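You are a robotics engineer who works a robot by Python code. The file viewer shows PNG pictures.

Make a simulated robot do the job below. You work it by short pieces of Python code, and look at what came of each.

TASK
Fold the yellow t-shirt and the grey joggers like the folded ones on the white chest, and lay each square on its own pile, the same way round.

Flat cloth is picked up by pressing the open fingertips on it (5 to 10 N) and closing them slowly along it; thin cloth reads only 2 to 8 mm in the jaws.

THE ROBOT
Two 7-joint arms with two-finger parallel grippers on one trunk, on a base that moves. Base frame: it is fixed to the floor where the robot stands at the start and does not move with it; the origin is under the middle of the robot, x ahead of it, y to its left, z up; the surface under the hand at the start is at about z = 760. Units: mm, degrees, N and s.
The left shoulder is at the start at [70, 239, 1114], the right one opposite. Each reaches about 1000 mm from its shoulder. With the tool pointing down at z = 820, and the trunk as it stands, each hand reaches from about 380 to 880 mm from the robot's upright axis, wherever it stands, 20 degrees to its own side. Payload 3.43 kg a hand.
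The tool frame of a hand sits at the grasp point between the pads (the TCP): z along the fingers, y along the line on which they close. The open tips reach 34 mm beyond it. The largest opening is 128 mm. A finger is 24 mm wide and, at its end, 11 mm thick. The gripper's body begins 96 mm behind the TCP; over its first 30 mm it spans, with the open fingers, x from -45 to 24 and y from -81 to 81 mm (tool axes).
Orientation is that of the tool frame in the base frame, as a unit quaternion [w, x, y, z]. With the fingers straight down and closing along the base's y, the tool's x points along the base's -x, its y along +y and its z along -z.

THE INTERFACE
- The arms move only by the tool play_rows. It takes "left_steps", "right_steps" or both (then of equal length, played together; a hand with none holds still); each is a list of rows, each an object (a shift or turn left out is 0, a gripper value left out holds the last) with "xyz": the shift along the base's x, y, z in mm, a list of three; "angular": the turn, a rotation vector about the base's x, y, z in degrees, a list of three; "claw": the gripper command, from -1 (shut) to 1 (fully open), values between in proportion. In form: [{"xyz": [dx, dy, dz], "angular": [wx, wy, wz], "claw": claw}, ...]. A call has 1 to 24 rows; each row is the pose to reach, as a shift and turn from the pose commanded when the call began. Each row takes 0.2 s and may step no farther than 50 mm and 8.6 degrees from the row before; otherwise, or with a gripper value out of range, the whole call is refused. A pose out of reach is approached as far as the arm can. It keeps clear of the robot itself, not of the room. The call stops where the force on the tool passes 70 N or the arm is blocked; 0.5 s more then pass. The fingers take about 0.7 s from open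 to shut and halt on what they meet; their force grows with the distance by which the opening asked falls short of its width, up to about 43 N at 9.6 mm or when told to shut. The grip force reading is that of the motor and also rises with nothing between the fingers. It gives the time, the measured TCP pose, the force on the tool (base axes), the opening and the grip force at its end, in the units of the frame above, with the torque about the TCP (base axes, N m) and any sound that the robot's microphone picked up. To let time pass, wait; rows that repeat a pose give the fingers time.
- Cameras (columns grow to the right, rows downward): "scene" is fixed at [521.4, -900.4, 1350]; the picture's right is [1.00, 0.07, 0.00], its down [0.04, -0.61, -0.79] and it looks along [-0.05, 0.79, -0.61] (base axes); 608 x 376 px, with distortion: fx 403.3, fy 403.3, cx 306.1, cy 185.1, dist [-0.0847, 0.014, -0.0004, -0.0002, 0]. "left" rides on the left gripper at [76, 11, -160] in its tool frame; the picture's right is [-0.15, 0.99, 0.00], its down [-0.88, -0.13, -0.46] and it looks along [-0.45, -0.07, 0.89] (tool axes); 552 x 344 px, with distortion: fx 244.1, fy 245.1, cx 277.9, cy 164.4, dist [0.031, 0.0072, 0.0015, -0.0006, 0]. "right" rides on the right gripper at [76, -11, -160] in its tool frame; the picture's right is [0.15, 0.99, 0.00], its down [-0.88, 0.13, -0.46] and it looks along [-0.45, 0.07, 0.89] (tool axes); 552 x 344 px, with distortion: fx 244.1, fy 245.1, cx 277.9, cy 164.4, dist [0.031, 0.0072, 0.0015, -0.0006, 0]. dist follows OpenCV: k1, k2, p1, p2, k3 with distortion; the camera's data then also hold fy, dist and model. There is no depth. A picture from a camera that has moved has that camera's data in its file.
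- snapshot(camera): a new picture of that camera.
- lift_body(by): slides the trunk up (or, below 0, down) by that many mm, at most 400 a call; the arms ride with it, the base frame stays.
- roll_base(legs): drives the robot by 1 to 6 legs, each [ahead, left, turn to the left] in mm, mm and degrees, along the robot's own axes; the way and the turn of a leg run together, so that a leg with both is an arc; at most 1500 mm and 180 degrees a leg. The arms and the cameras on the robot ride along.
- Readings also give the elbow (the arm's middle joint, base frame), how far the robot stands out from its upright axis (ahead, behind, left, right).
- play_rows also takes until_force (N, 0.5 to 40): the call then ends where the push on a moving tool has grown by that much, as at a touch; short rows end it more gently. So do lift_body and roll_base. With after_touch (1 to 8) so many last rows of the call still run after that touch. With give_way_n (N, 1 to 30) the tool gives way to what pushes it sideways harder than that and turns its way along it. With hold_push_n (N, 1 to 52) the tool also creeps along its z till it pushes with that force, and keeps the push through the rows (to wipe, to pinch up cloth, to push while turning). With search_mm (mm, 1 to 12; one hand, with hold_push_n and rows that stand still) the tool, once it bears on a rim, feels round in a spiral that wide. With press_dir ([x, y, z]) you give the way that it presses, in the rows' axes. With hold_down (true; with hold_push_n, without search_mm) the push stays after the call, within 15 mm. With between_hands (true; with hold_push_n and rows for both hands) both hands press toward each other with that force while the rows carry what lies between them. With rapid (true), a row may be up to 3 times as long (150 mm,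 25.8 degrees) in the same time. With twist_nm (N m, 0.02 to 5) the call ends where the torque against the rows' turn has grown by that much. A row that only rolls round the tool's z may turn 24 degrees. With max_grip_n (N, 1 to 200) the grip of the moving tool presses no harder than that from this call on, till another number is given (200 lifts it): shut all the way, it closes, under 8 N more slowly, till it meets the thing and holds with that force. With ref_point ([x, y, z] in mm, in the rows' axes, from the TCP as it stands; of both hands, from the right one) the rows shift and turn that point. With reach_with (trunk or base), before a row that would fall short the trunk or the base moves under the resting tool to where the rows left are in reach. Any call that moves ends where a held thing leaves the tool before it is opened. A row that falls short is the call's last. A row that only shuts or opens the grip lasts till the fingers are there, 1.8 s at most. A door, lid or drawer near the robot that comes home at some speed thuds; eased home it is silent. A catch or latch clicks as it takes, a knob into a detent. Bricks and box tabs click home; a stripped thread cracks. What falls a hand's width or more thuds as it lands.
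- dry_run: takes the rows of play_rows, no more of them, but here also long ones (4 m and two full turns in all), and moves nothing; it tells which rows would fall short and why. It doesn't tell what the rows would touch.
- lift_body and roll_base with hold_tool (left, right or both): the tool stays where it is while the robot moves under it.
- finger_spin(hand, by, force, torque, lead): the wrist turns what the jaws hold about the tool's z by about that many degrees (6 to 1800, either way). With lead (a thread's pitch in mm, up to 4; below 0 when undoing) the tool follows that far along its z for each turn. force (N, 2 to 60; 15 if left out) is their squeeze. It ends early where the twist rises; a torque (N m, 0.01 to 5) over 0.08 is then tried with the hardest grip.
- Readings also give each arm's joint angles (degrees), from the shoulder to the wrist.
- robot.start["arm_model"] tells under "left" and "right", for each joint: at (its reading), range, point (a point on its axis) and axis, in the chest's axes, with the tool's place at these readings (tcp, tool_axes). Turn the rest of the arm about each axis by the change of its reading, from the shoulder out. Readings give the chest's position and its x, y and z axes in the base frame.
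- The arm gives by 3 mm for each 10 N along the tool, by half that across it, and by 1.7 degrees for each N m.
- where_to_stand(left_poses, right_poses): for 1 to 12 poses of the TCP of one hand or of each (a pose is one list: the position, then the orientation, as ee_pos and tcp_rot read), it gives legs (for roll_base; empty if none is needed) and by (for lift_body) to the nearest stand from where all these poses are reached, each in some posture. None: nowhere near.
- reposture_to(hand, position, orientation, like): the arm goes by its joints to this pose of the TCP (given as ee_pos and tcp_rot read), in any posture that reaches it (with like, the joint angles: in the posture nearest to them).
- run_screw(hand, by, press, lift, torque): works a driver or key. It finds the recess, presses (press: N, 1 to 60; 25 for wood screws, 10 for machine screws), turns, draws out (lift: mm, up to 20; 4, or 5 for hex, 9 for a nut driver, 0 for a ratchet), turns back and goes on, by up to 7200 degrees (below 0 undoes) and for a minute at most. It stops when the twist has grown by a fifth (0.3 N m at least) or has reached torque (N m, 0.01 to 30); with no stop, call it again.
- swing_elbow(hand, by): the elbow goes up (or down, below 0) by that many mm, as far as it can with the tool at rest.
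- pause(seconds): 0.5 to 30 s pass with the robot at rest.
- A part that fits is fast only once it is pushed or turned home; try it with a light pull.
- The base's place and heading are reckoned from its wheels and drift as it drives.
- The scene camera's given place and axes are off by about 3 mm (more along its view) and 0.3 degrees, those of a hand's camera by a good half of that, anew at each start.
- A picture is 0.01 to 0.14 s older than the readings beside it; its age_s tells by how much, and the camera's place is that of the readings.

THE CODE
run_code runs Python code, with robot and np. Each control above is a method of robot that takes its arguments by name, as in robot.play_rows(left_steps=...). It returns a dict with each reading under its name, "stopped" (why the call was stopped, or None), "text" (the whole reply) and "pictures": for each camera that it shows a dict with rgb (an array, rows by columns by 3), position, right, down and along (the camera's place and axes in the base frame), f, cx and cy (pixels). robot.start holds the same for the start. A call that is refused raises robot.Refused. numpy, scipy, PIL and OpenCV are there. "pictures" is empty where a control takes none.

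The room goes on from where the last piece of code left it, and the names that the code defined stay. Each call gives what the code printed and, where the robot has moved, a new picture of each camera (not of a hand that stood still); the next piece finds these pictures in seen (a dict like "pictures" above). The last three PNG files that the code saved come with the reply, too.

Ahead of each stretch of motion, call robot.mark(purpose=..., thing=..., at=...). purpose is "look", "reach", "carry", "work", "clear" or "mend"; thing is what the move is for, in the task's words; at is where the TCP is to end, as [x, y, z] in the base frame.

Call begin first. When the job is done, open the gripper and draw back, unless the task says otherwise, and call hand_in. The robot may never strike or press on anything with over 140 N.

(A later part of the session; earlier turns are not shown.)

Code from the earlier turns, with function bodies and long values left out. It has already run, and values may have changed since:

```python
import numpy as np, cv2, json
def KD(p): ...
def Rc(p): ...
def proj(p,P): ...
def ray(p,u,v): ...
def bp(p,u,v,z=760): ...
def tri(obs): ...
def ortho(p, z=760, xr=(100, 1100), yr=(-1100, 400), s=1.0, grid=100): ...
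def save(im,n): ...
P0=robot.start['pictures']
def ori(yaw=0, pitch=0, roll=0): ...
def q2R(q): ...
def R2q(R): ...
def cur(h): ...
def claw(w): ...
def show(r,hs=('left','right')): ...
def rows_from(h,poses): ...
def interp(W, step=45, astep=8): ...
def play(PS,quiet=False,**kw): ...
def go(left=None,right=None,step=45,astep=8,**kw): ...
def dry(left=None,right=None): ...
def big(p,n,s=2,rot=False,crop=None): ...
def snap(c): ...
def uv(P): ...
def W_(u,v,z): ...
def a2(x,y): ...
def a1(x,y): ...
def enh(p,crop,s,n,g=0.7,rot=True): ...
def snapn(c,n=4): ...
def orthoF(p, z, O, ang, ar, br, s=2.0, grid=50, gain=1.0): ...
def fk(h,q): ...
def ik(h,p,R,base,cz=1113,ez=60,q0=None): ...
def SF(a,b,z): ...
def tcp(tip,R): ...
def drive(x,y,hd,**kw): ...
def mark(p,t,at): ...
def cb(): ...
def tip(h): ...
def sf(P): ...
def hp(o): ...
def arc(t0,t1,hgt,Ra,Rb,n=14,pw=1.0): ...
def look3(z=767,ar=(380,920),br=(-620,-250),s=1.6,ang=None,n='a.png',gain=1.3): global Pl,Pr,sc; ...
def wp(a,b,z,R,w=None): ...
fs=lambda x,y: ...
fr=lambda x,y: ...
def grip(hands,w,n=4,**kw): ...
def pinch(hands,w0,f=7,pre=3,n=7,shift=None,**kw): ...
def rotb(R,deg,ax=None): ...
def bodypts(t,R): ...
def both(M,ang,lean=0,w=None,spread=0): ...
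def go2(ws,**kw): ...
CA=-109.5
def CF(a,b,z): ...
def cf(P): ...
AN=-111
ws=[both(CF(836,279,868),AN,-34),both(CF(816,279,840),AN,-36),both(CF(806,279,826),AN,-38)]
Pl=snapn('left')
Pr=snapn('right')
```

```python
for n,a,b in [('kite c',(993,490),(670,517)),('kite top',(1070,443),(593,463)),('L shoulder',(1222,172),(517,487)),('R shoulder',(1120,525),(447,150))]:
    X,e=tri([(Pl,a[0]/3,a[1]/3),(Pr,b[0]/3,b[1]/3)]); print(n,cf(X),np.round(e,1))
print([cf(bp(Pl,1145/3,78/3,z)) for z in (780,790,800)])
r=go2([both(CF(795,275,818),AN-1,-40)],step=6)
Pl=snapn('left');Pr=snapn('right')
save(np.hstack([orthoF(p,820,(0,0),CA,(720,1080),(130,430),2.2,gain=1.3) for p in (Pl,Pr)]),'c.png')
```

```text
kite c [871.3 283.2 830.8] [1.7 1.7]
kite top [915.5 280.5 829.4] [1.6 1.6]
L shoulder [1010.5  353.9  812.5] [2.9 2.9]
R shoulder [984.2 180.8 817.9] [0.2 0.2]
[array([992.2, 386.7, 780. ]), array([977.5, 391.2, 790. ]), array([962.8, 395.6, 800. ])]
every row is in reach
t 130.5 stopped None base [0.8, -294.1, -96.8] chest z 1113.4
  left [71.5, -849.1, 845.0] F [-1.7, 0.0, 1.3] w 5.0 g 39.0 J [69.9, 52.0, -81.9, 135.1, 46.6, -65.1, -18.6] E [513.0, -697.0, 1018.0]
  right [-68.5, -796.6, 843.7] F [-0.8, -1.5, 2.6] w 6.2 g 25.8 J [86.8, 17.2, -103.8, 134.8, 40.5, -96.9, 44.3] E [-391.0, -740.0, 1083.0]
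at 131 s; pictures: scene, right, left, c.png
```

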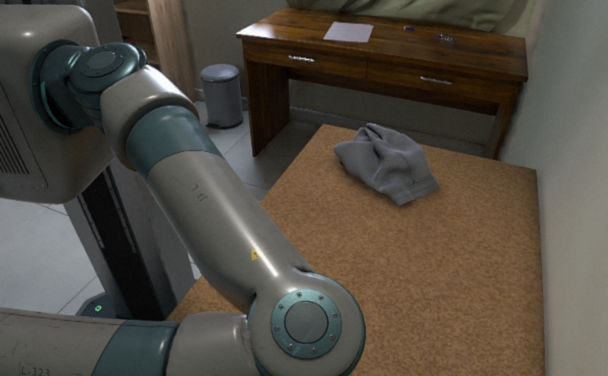

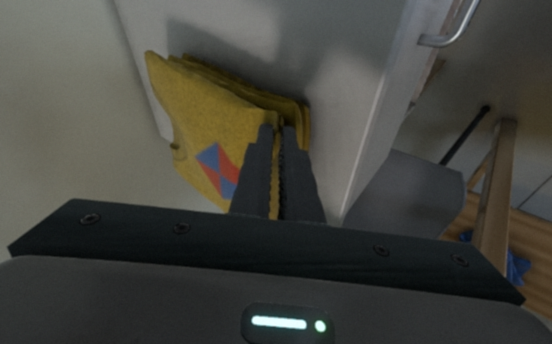

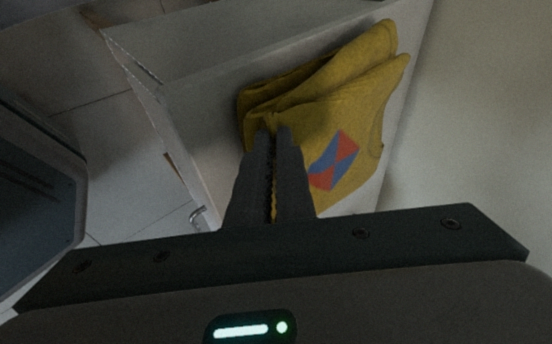

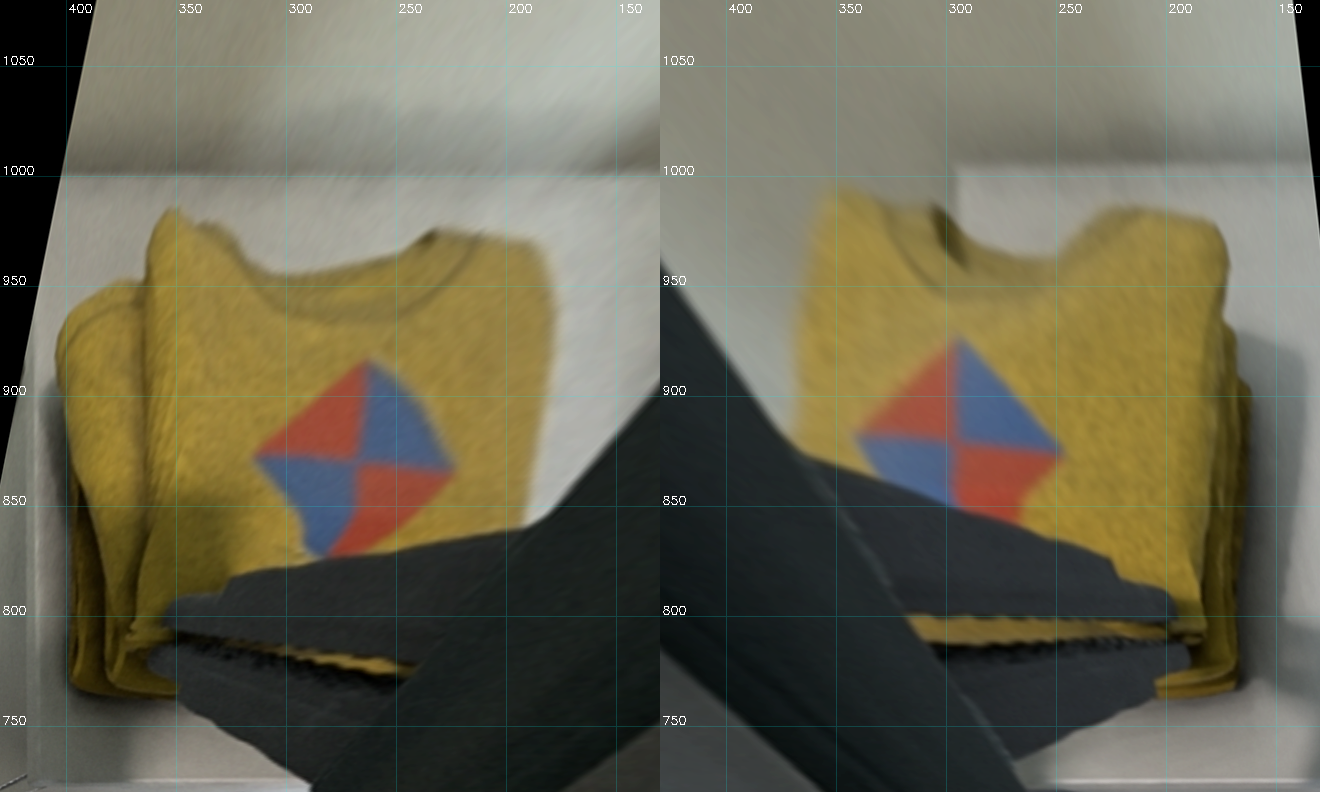

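```python
def cwp(a,b,z,R,w=None): return (tcp(CF(a,b,z),R),R,w)
ws=[both(CF(794,275,818),AN-1,-40,16),both(CF(785,275,819),AN-1,-40,24),both(CF(750,275,824),AN-1,-33,28),both(CF(735,260,890),AN-1,-15,40,spread=30),
    [cwp(800,280,1020,ori(CA,8),128),cwp(810,-105,1020,ori(CA+5,8),128)]]
mark('clear','yellow t-shirt',ws[-1][0][0])
r=go2(ws,step=[0.7,5,14,30,45])
Pl=snapn('left',6);Pr=snapn('right',6); Pl3,Pr3=Pl,Pr
save(np.hstack([orthoF(Pl,815,(0,0),CA,(720,1080),(130,430),2.5,gain=1.3),orthoF(Pr,812,(0,0),CA,(720,1080),(-260,40),2.5,gain=1.4)]),'c.png')
```

```text
every row is in reach
t 136.5 stopped None base [0.8, -294.1, -96.8] chest z 1113.7
  left [-2.9, -842.3, 1053.6] F [-0.2, 0.3, 0.0] w 128.0 g 0.1 J [104.6, 25.8, -80.5, 109.2, 99.8, -97.7, 71.7] E [341.0, -790.0, 1220.0]
  right [-368.3, -723.5, 1054.1] F [0.0, 0.0, 0.3] w 128.0 g 0.1 J [106.3, 61.2, -77.9, 127.0, 104.6, -104.1, 76.1] E [-631.0, -517.0, 1187.0]
at 137 s; pictures: scene, right, left, c.png
```

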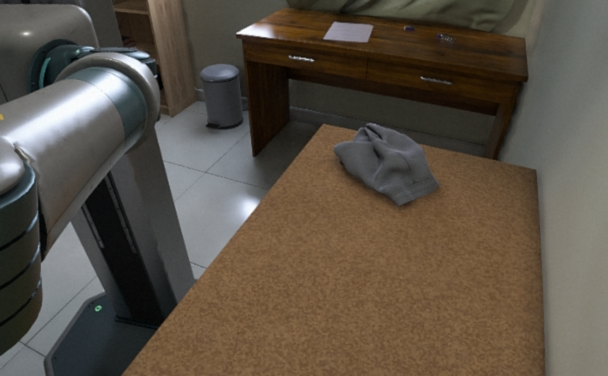

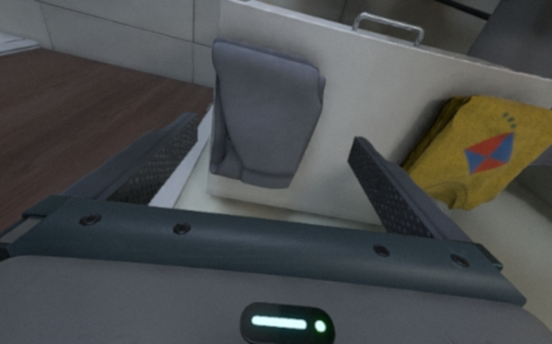

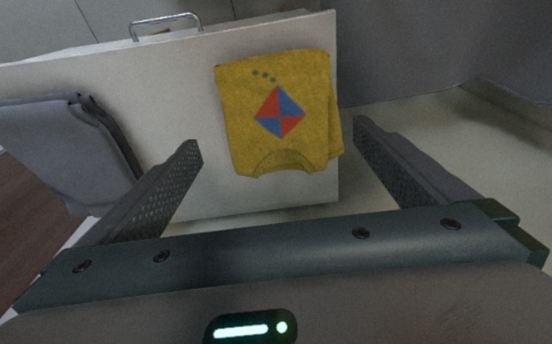

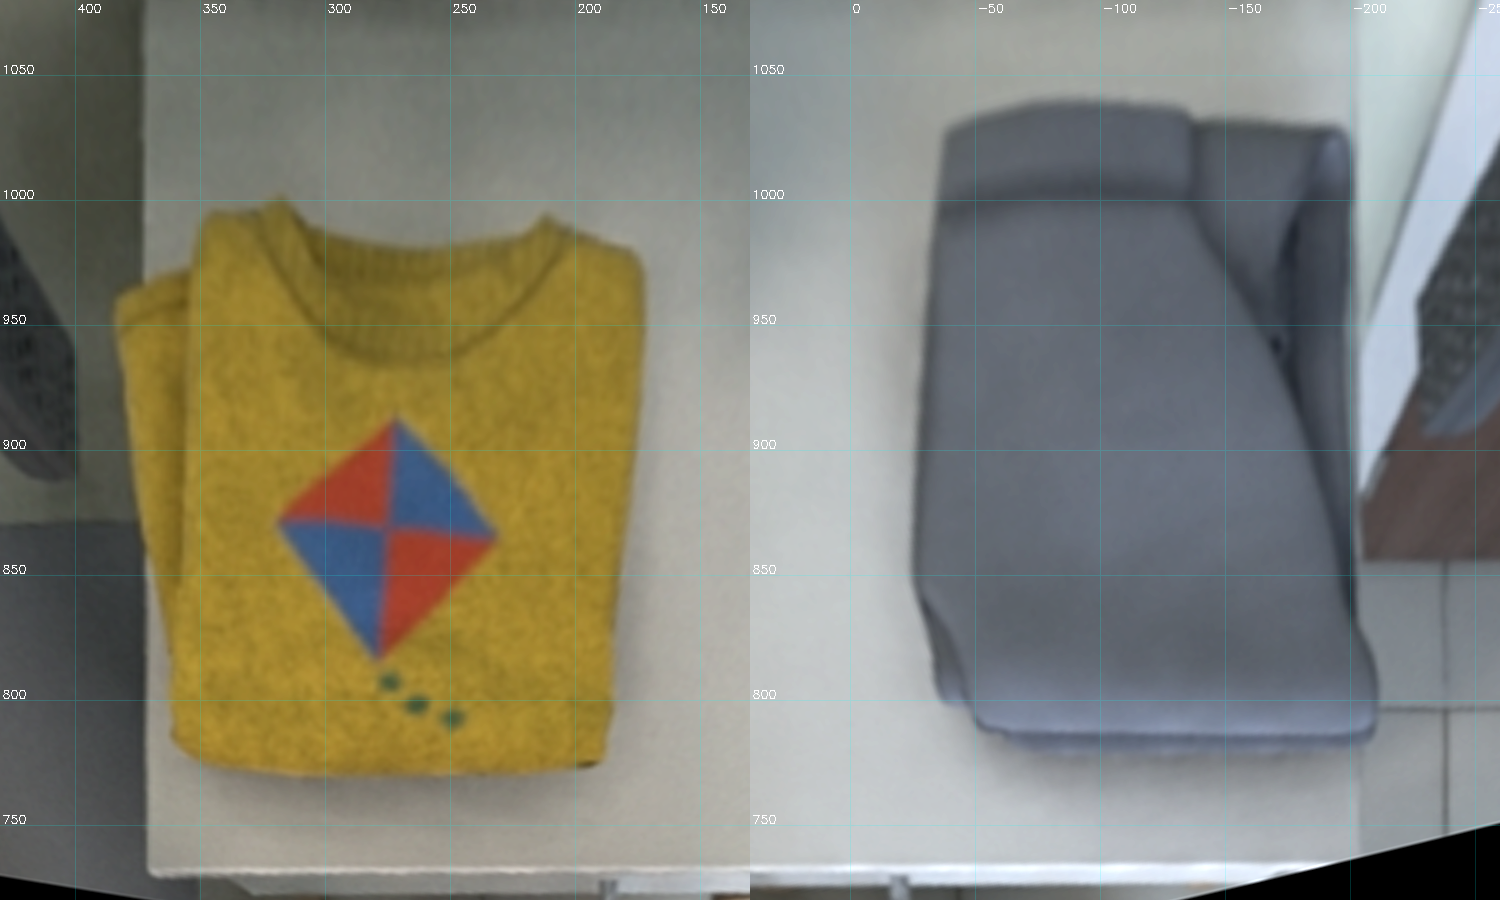

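```python
enh(Pl,(200,35,360,190),6,'a.png',g=1); enh(Pr,(390,80,552,225),6,'b.png',g=1)
a=Pl['rgb'][80:230,0:160][::-1,::-1]; b=Pr['rgb'][35:195,195:335][::-1,::-1][:150]
im=np.hstack([a,b]).astype(float); im=np.clip((im-30)/100,0,1)*255
save(cv2.resize(im.astype(np.uint8),None,fx=5.5,fy=5.5,interpolation=cv2.INTER_CUBIC),'c.png')
```

```text
at 137 s; pictures: a.png, b.png, c.png
```

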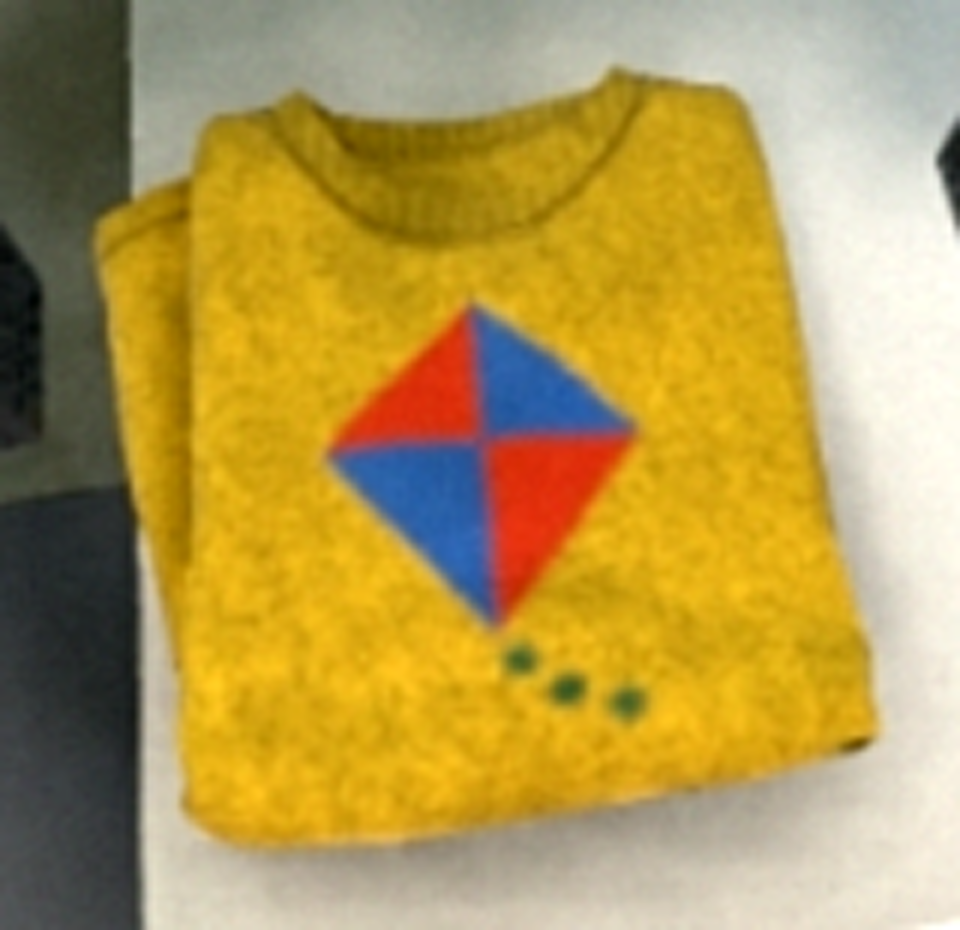

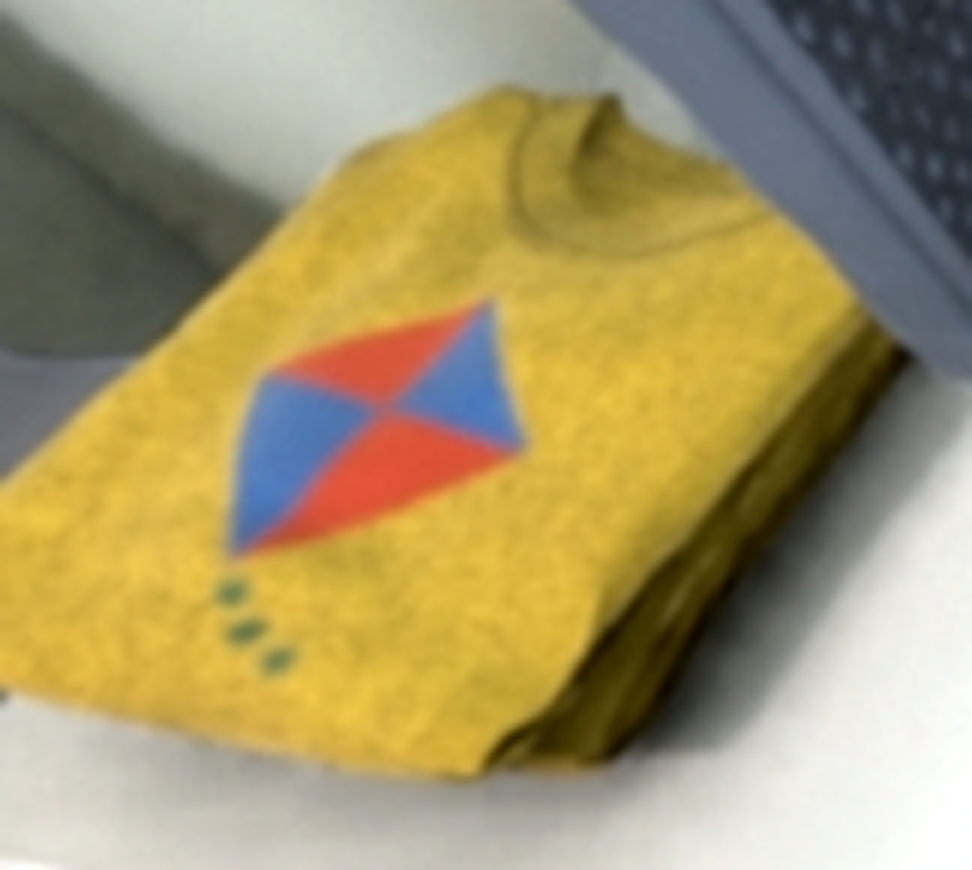

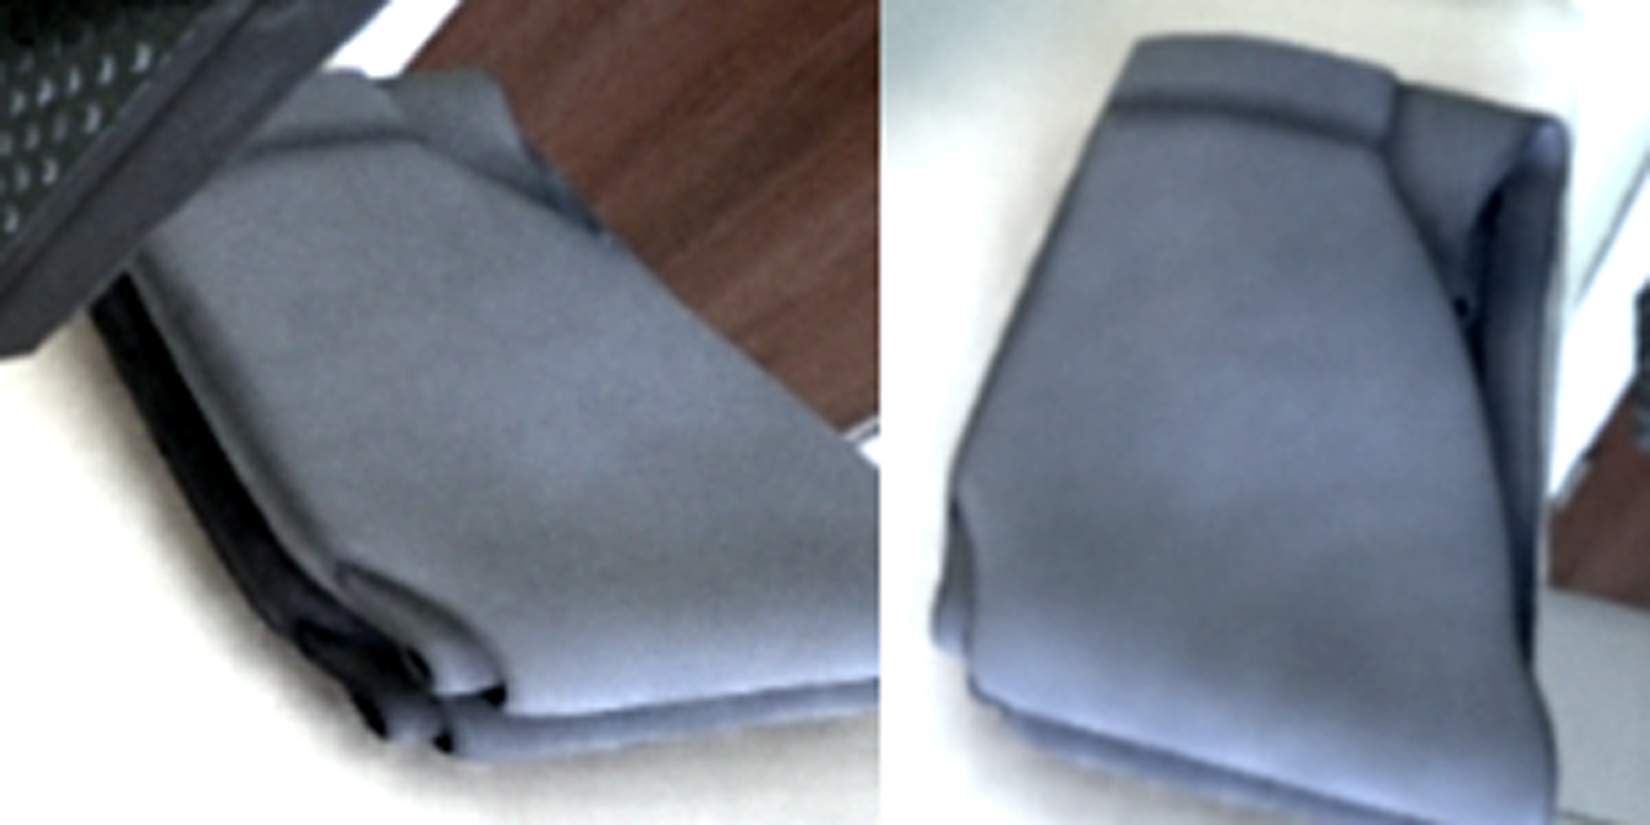

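```python
fa=lambda x,y:(360-x/6-.5,190-y/6-.5); fb=lambda x,y:(552-x/6-.5,225-y/6-.5)
for n,a,b in [('kite c',(483,437),(385,410)),('top',(473,301),(492,298)),('bot',(500,632),(230,558)),('L',(325,457),(262,377)),('R',(640,428),(527,447)),('dot',(568,690),(245,630)),('collarL',(297,92),(612,95)),('neck',(440,245),(620,260)),('frR',(875,735),(485,770)),('shL',(210,120),(490,90))]:
    X,e=tri([(Pl,*fa(*a)),(Pr,*fb(*b))]); print(n,cf(X),np.round(e,1))
ja=lambda x,y:(160-x/5.5-.5,230-y/5.5-.5); jb=lambda x,y:(335-(x-880)/5.5-.5,195-y/5.5-.5)
for n,a,b in [('cuff in',(420,140),(1385,150)),('waist R',(495,78),(1560,122)),('notch',(335,570),(955,490)),('frL',(505,700),(975,685)),('spot',(603,235),(1465,308))]:
    X,e=tri([(Pl,*ja(*a)),(Pr,*jb(*b))]); print(n,cf(X),np.round(e,1))
```

```text
kite c [860.7 275.4 830.8] [1.9 1.9]
top [902.1 272.2 832. ] [1.7 1.7]
bot [809.4 278.9 831.6] [0.7 0.7]
L [863.4 318.5 827.8] [1.5 1.5]
R [859.  232.4 827.8] [0.8 0.8]
dot [793.8 264.3 827.5] [1. 1.]
collarL [1005.3  318.4  807. ] [1.7 1.7]
neck [943.1 278.1 799. ] [1.3 1.3]
frR [775.3 190.3 816.7] [0.3 0.3]
shL [989.1 346.3 818.2] [2.2 2.2]
cuff in [ 985.8 -135.9  831.9] [0.9 0.9]
waist R [1021.2 -195.3  819.8] [0.1 0.1]
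notch [841.3 -28.9 813.9] [1.2 1.2]
frL [793.3 -51.9 812.8] [2.2 2.2]
spot [ 934.9 -169.6  828.9] [2.4 2.4]
at 137 s; pictures: none, as the robot has not moved
```

```python
RL=ori(CA-88,4); RR=ori(CA+88,4)
Lw=[cwp(942,418,860,RL,28),cwp(942,414,778,RL,28)]; Rw=[cwp(942,145,860,RR,28),cwp(942,150,797,RR,28)]
d=dry(Lw+[cwp(942,374,800,RL)],Rw+[cwp(942,183,799,RR)])
if 'every row' in d['text']:
    mark('work','yellow t-shirt',cwp(942,374,800,RL)[0]); r=go(Lw,Rw,step=[45,25])
    Pl=snapn('left');Pr=snapn('right')
    big(Pl,'a.png',3,crop=(0,0,552,230)); big(Pr,'b.png',3,crop=(0,0,552,230))
```

```text
every row is in reach
t 140.9 stopped None base [0.8, -294.1, -96.8] chest z 1114.0
  left [78.8, -1027.2, 812.1] F [0.6, -0.8, -0.3] w 28.0 g 0.1 J [82.4, 26.5, -86.2, 73.4, 86.5, -86.1, -54.3] E [345.0, -800.0, 1064.0]
  right [-174.9, -937.9, 830.5] F [-0.2, 0.1, 0.4] w 28.0 g 0.1 J [83.7, 26.1, -87.0, 88.8, 85.1, -86.0, -12.7] E [-451.0, -712.0, 1072.0]
at 141 s; pictures: scene, right, left, a.png, b.png
```

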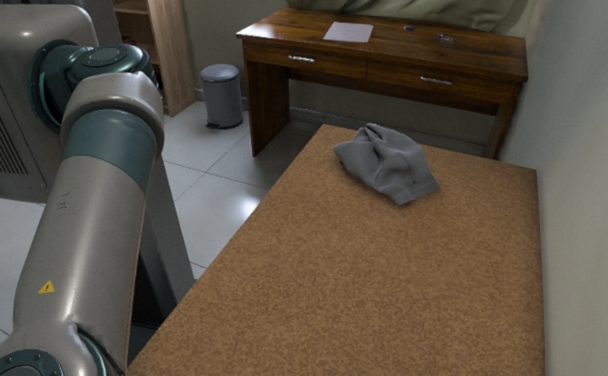

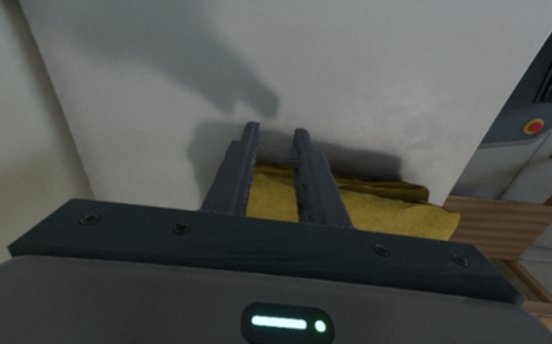

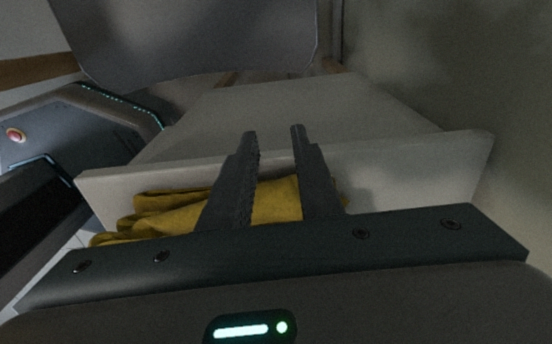

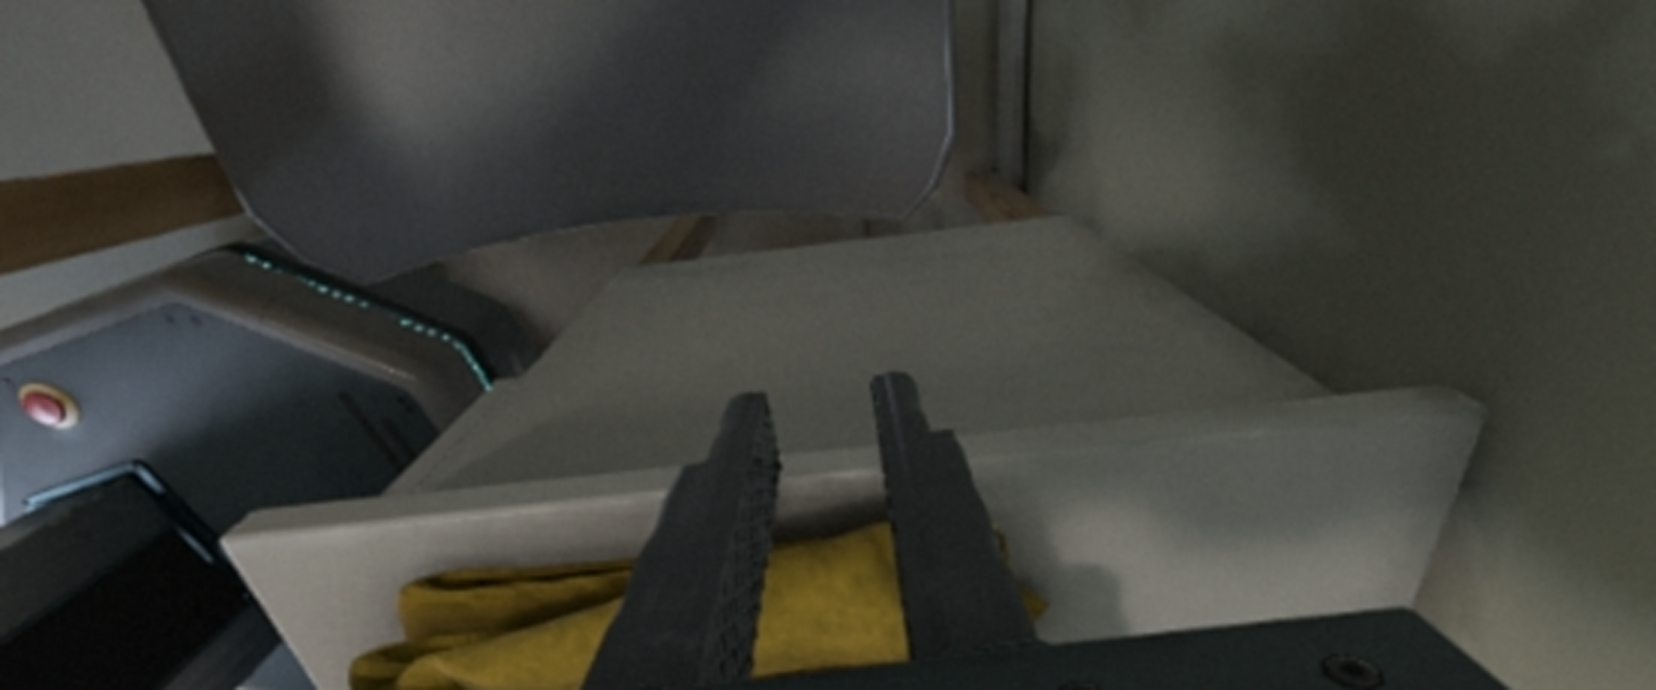

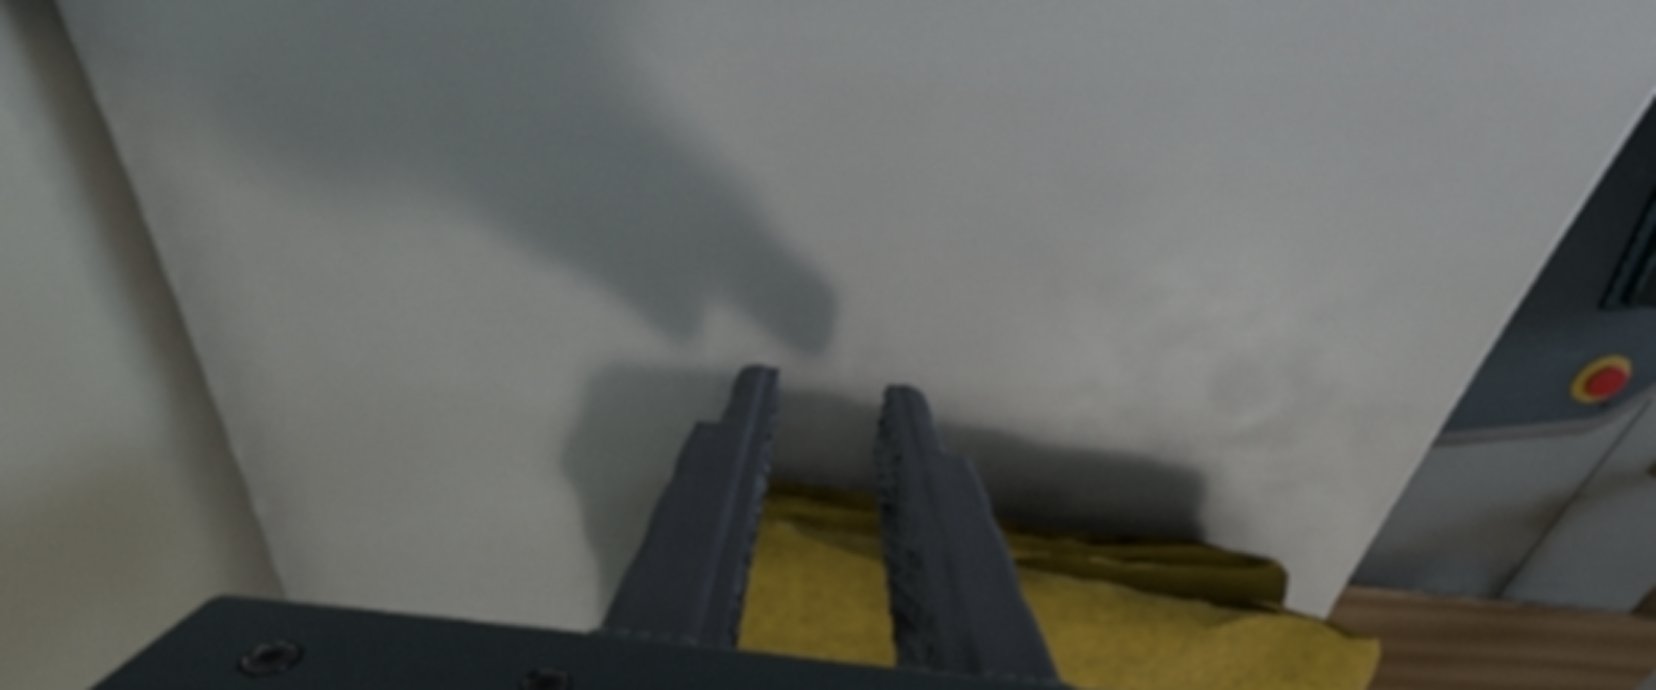

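```python
Lw=[cwp(942,399,781,RL),cwp(942,385,792,RL),cwp(942,373,800,RL),cwp(942,400,803,RL),cwp(860,390,950,ori(CA-50,8),128)]
Rw=[cwp(942,163,798,RR),cwp(942,174,799,RR),cwp(942,184,800,RR),cwp(942,157,803,RR),cwp(860,130,950,ori(CA+50,8),128)]
r=go(Lw,Rw,step=[7,5,5,12,40])
Pl=snapn('left');Pr=snapn('right')
save(np.hstack([orthoF(p,810,(0,0),CA,(720,1080),(130,430),2.4,gain=1.3) for p in (Pl,Pr)]),'c.png')
```

```text
t 145.3 stopped None base [0.8, -294.1, -96.8] chest z 1113.2
  left [85.3, -939.4, 983.5] F [0.0, -0.5, -0.6] w 127.7 g 0.1 J [94.4, 36.3, -79.9, 98.4, 95.2, -93.7, -0.4] E [413.0, -775.0, 1147.0]
  right [-168.0, -849.5, 983.7] F [-0.3, 0.0, 0.5] w 127.7 g 0.1 J [95.8, 32.3, -80.6, 110.5, 93.4, -93.8, 41.7] E [-491.0, -687.0, 1157.0]
at 145 s; pictures: scene, right, left, c.png
```

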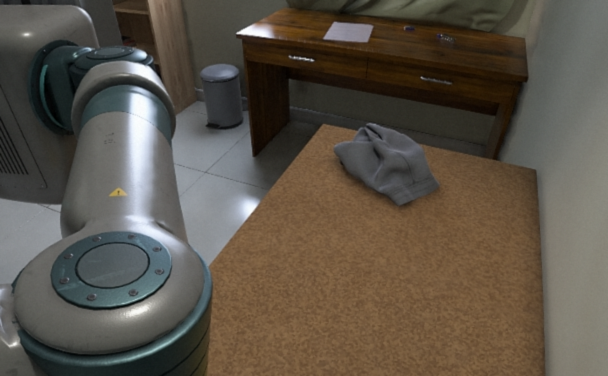

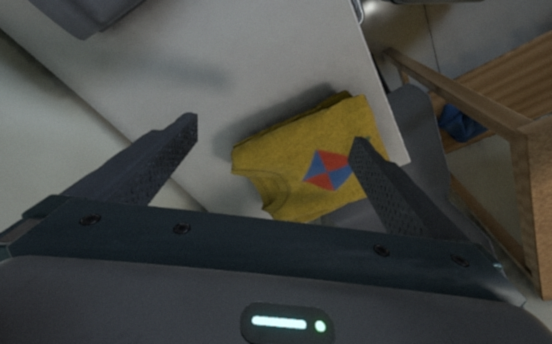

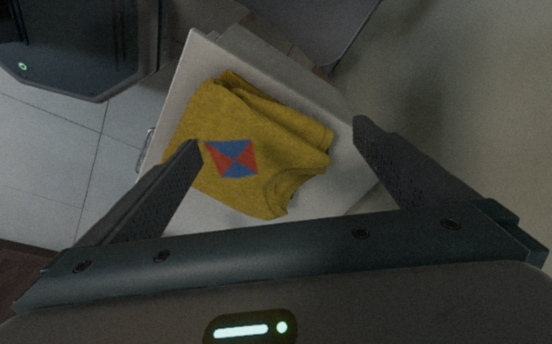

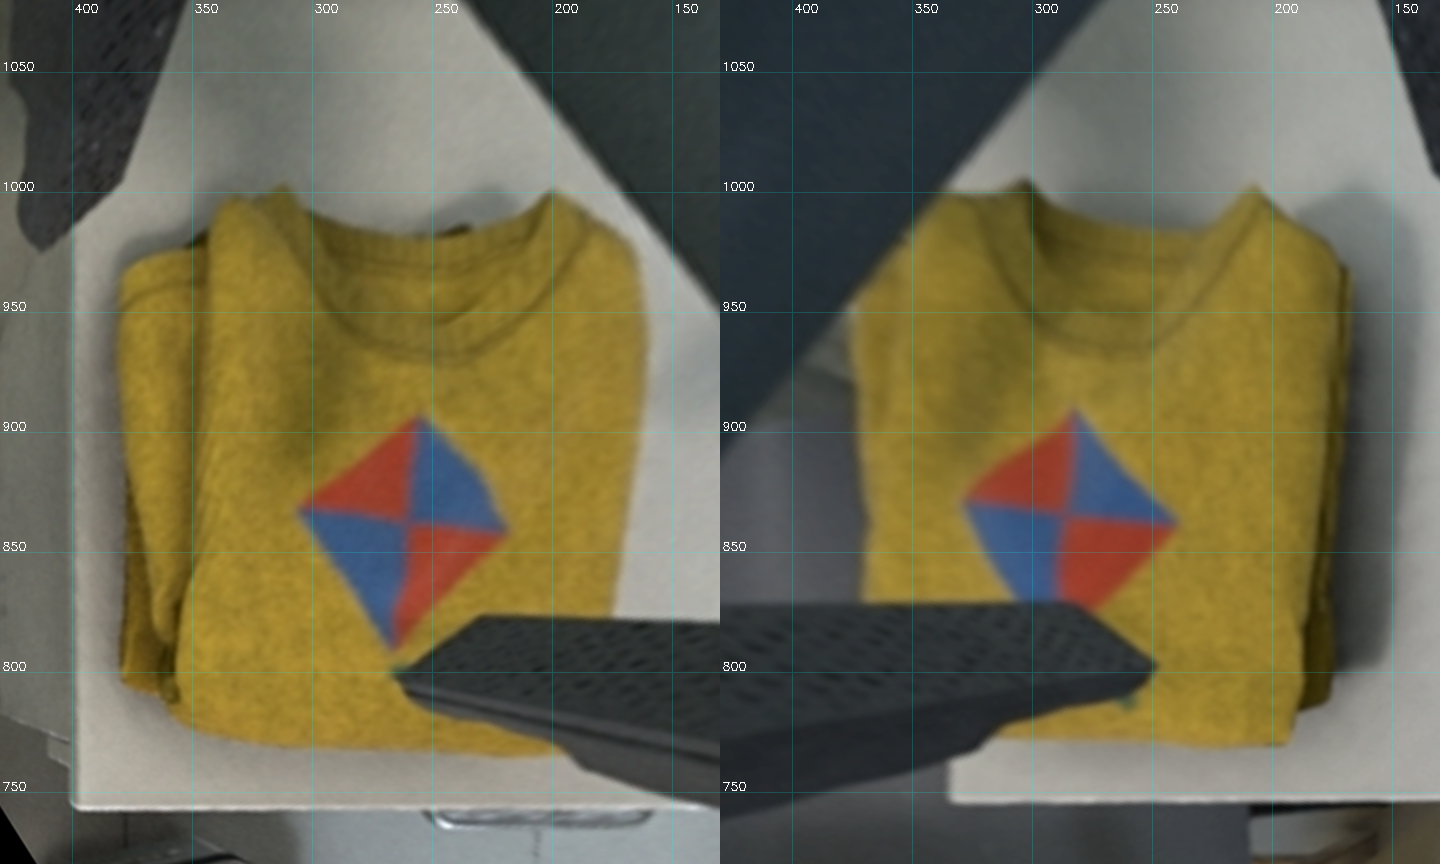

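```python
R1=ori(CA-5,6)
mark('work','yellow t-shirt',cwp(983,360,815,R1)[0])
r=go([cwp(980,337,865,R1,42),cwp(984,336,809,R1,42)],None,step=[35,18])
r=grip(('left',),0,3)
Pl=snapn('left');Pr=snapn('right')
save(np.hstack([orthoF(p,812,(0,0),CA,(720,1080),(130,430),2.4,gain=1.3) for p in (Pl,Pr)]),'c.png')
```

```text
t 148.1 stopped None base [0.8, -294.1, -96.8] chest z 1109.9
  left [-11.4, -1036.6, 843.4] F [0.0, 0.3, 1.0] w 42.0 g 0.0 J [86.2, 17.3, -87.6, 71.4, 82.6, -85.1, 36.1] E [276.0, -815.0, 1084.0]
t 158.8 stopped None base [0.8, -294.1, -96.8] chest z 1109.9
  left [-11.1, -1036.2, 843.3] F [-1.1, -0.5, 1.6] w 5.9 g 6.4 J [86.1, 17.4, -87.5, 71.5, 82.5, -85.1, 36.1] E [277.0, -815.0, 1083.0]
at 159 s; pictures: scene, left, c.png
```

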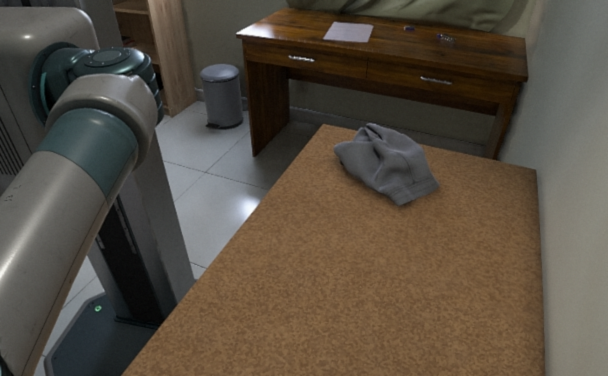

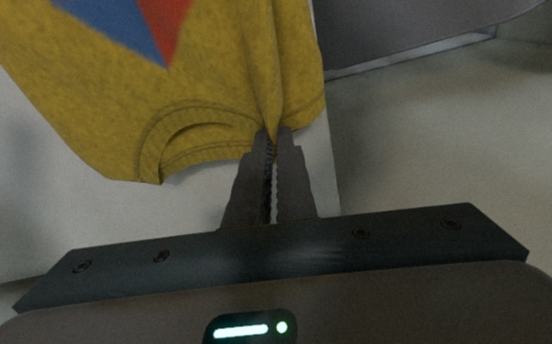

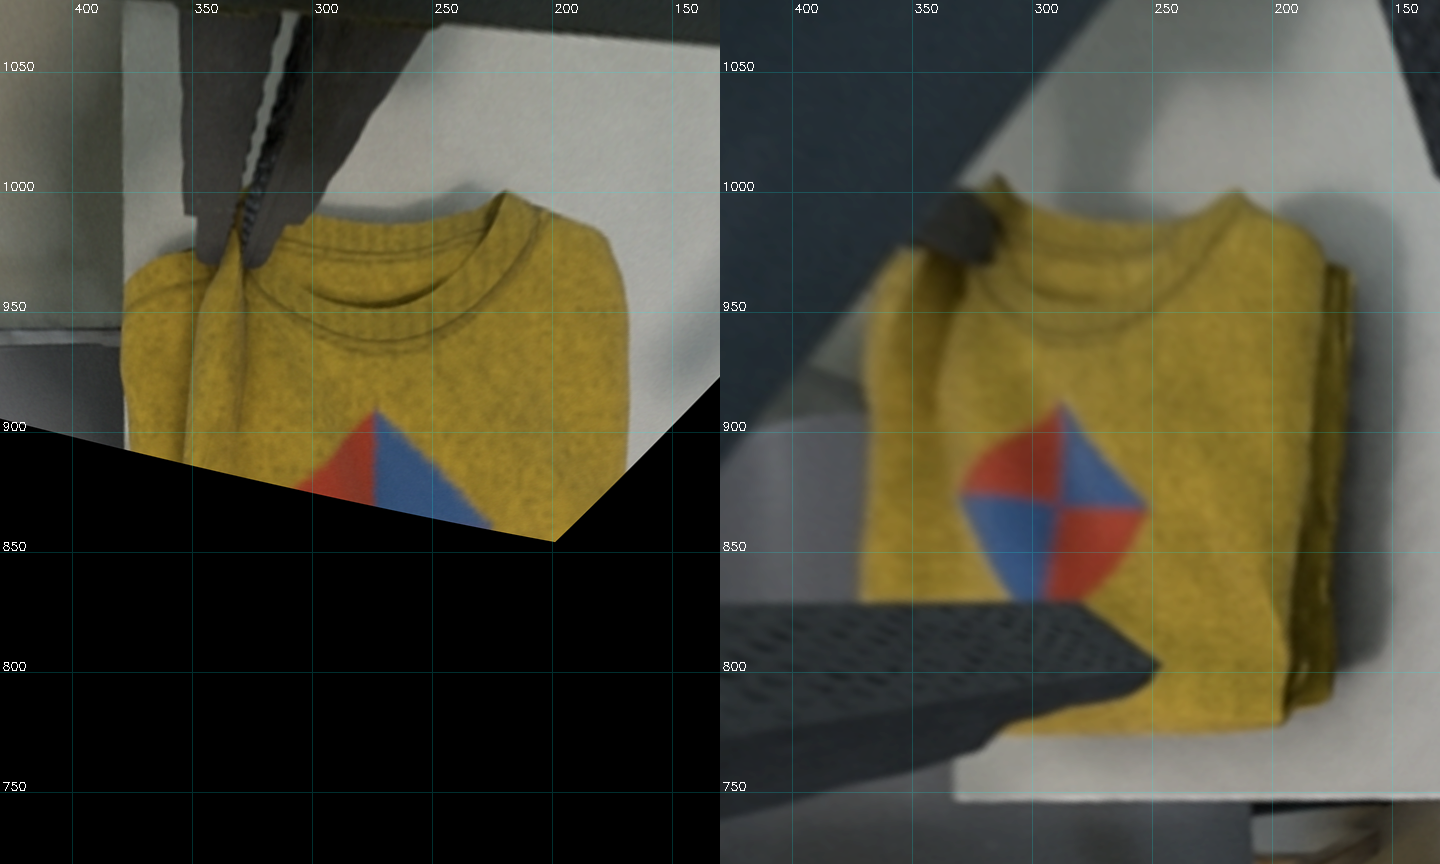

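```python
r=go([cwp(982,341,822,R1),cwp(979,351,821,R1),cwp(978,350,815,R1),cwp(978,352,818,R1,22),cwp(978,352,850,R1,40),cwp(860,300,960,ori(CA,6),128)],None,step=[8,5,6,1.5,16,40])
Pl=snapn('left');Pr=snapn('right')
save(np.hstack([orthoF(p,812,(0,0),CA,(720,1080),(130,430),2.4,gain=1.3) for p in (Pl,Pr)]),'c.png')
```

```text
t 162.9 stopped None base [0.8, -294.1, -96.8] chest z 1109.8
  left [-2.5, -907.7, 993.7] F [-0.7, -0.3, -0.2] w 127.7 g 0.0 J [97.6, 24.5, -81.8, 99.1, 93.2, -97.1, 62.0] E [330.0, -803.0, 1168.0]
at 163 s; pictures: scene, left, c.png
```

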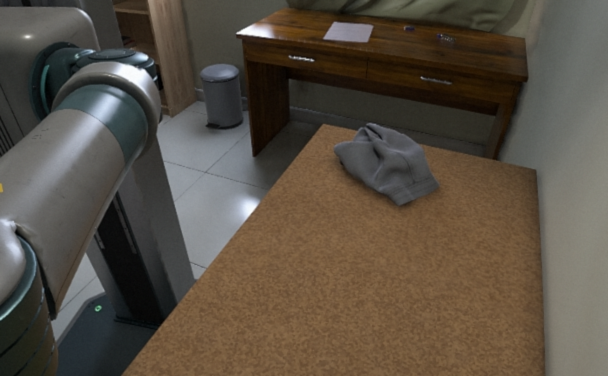

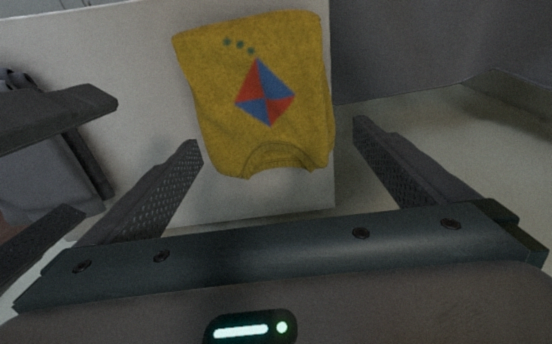

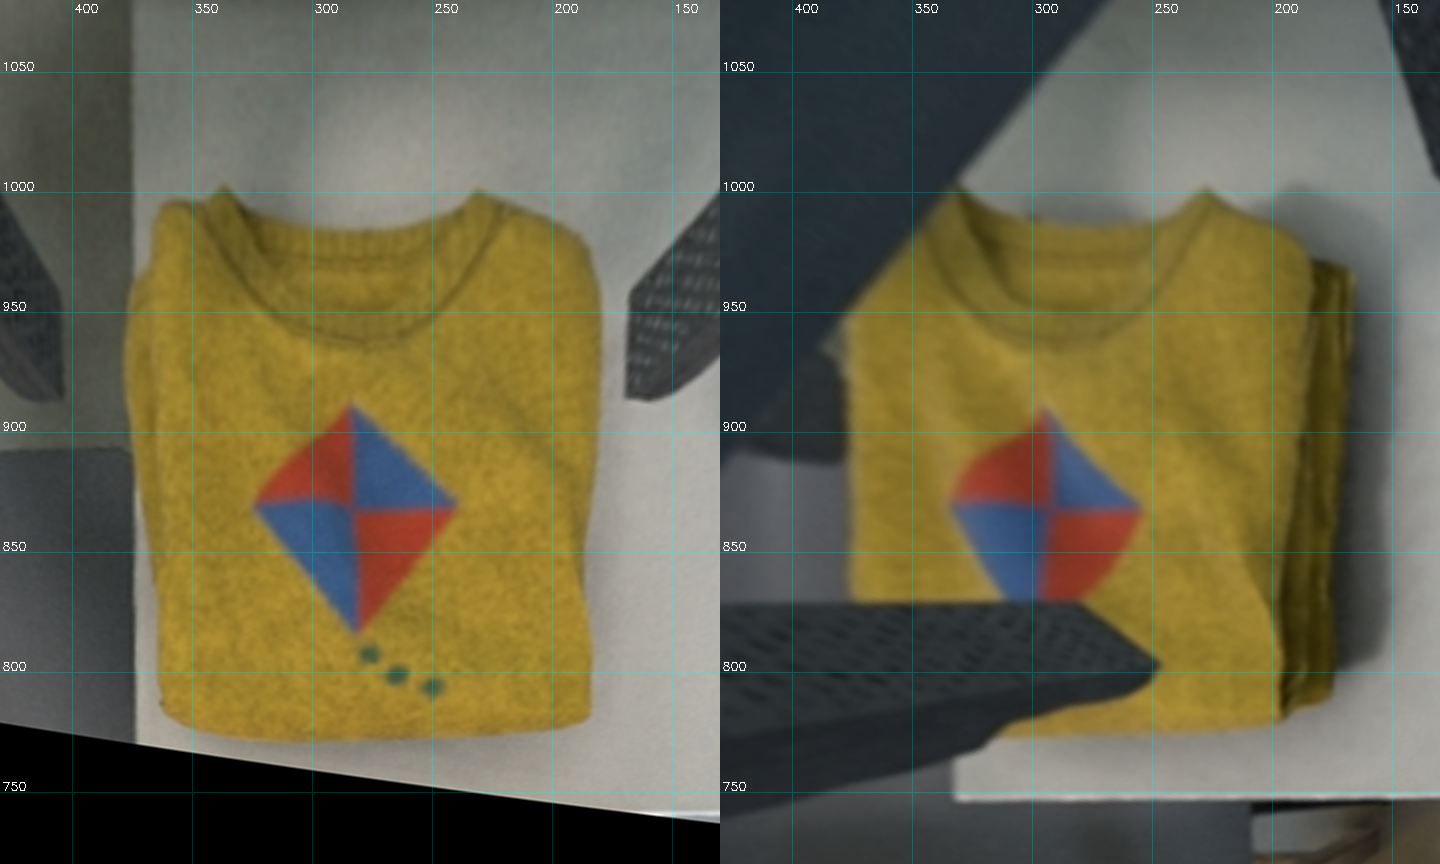

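```python
sc=snapn('scene',10); SCJ=sc
enh(sc,(325,115,450,215),10,'a.png',g=1,rot=False); enh(P0['left'],(170,0,340,190),6,'b.png',g=1)
```

```text
at 163 s; pictures: a.png, b.png
```

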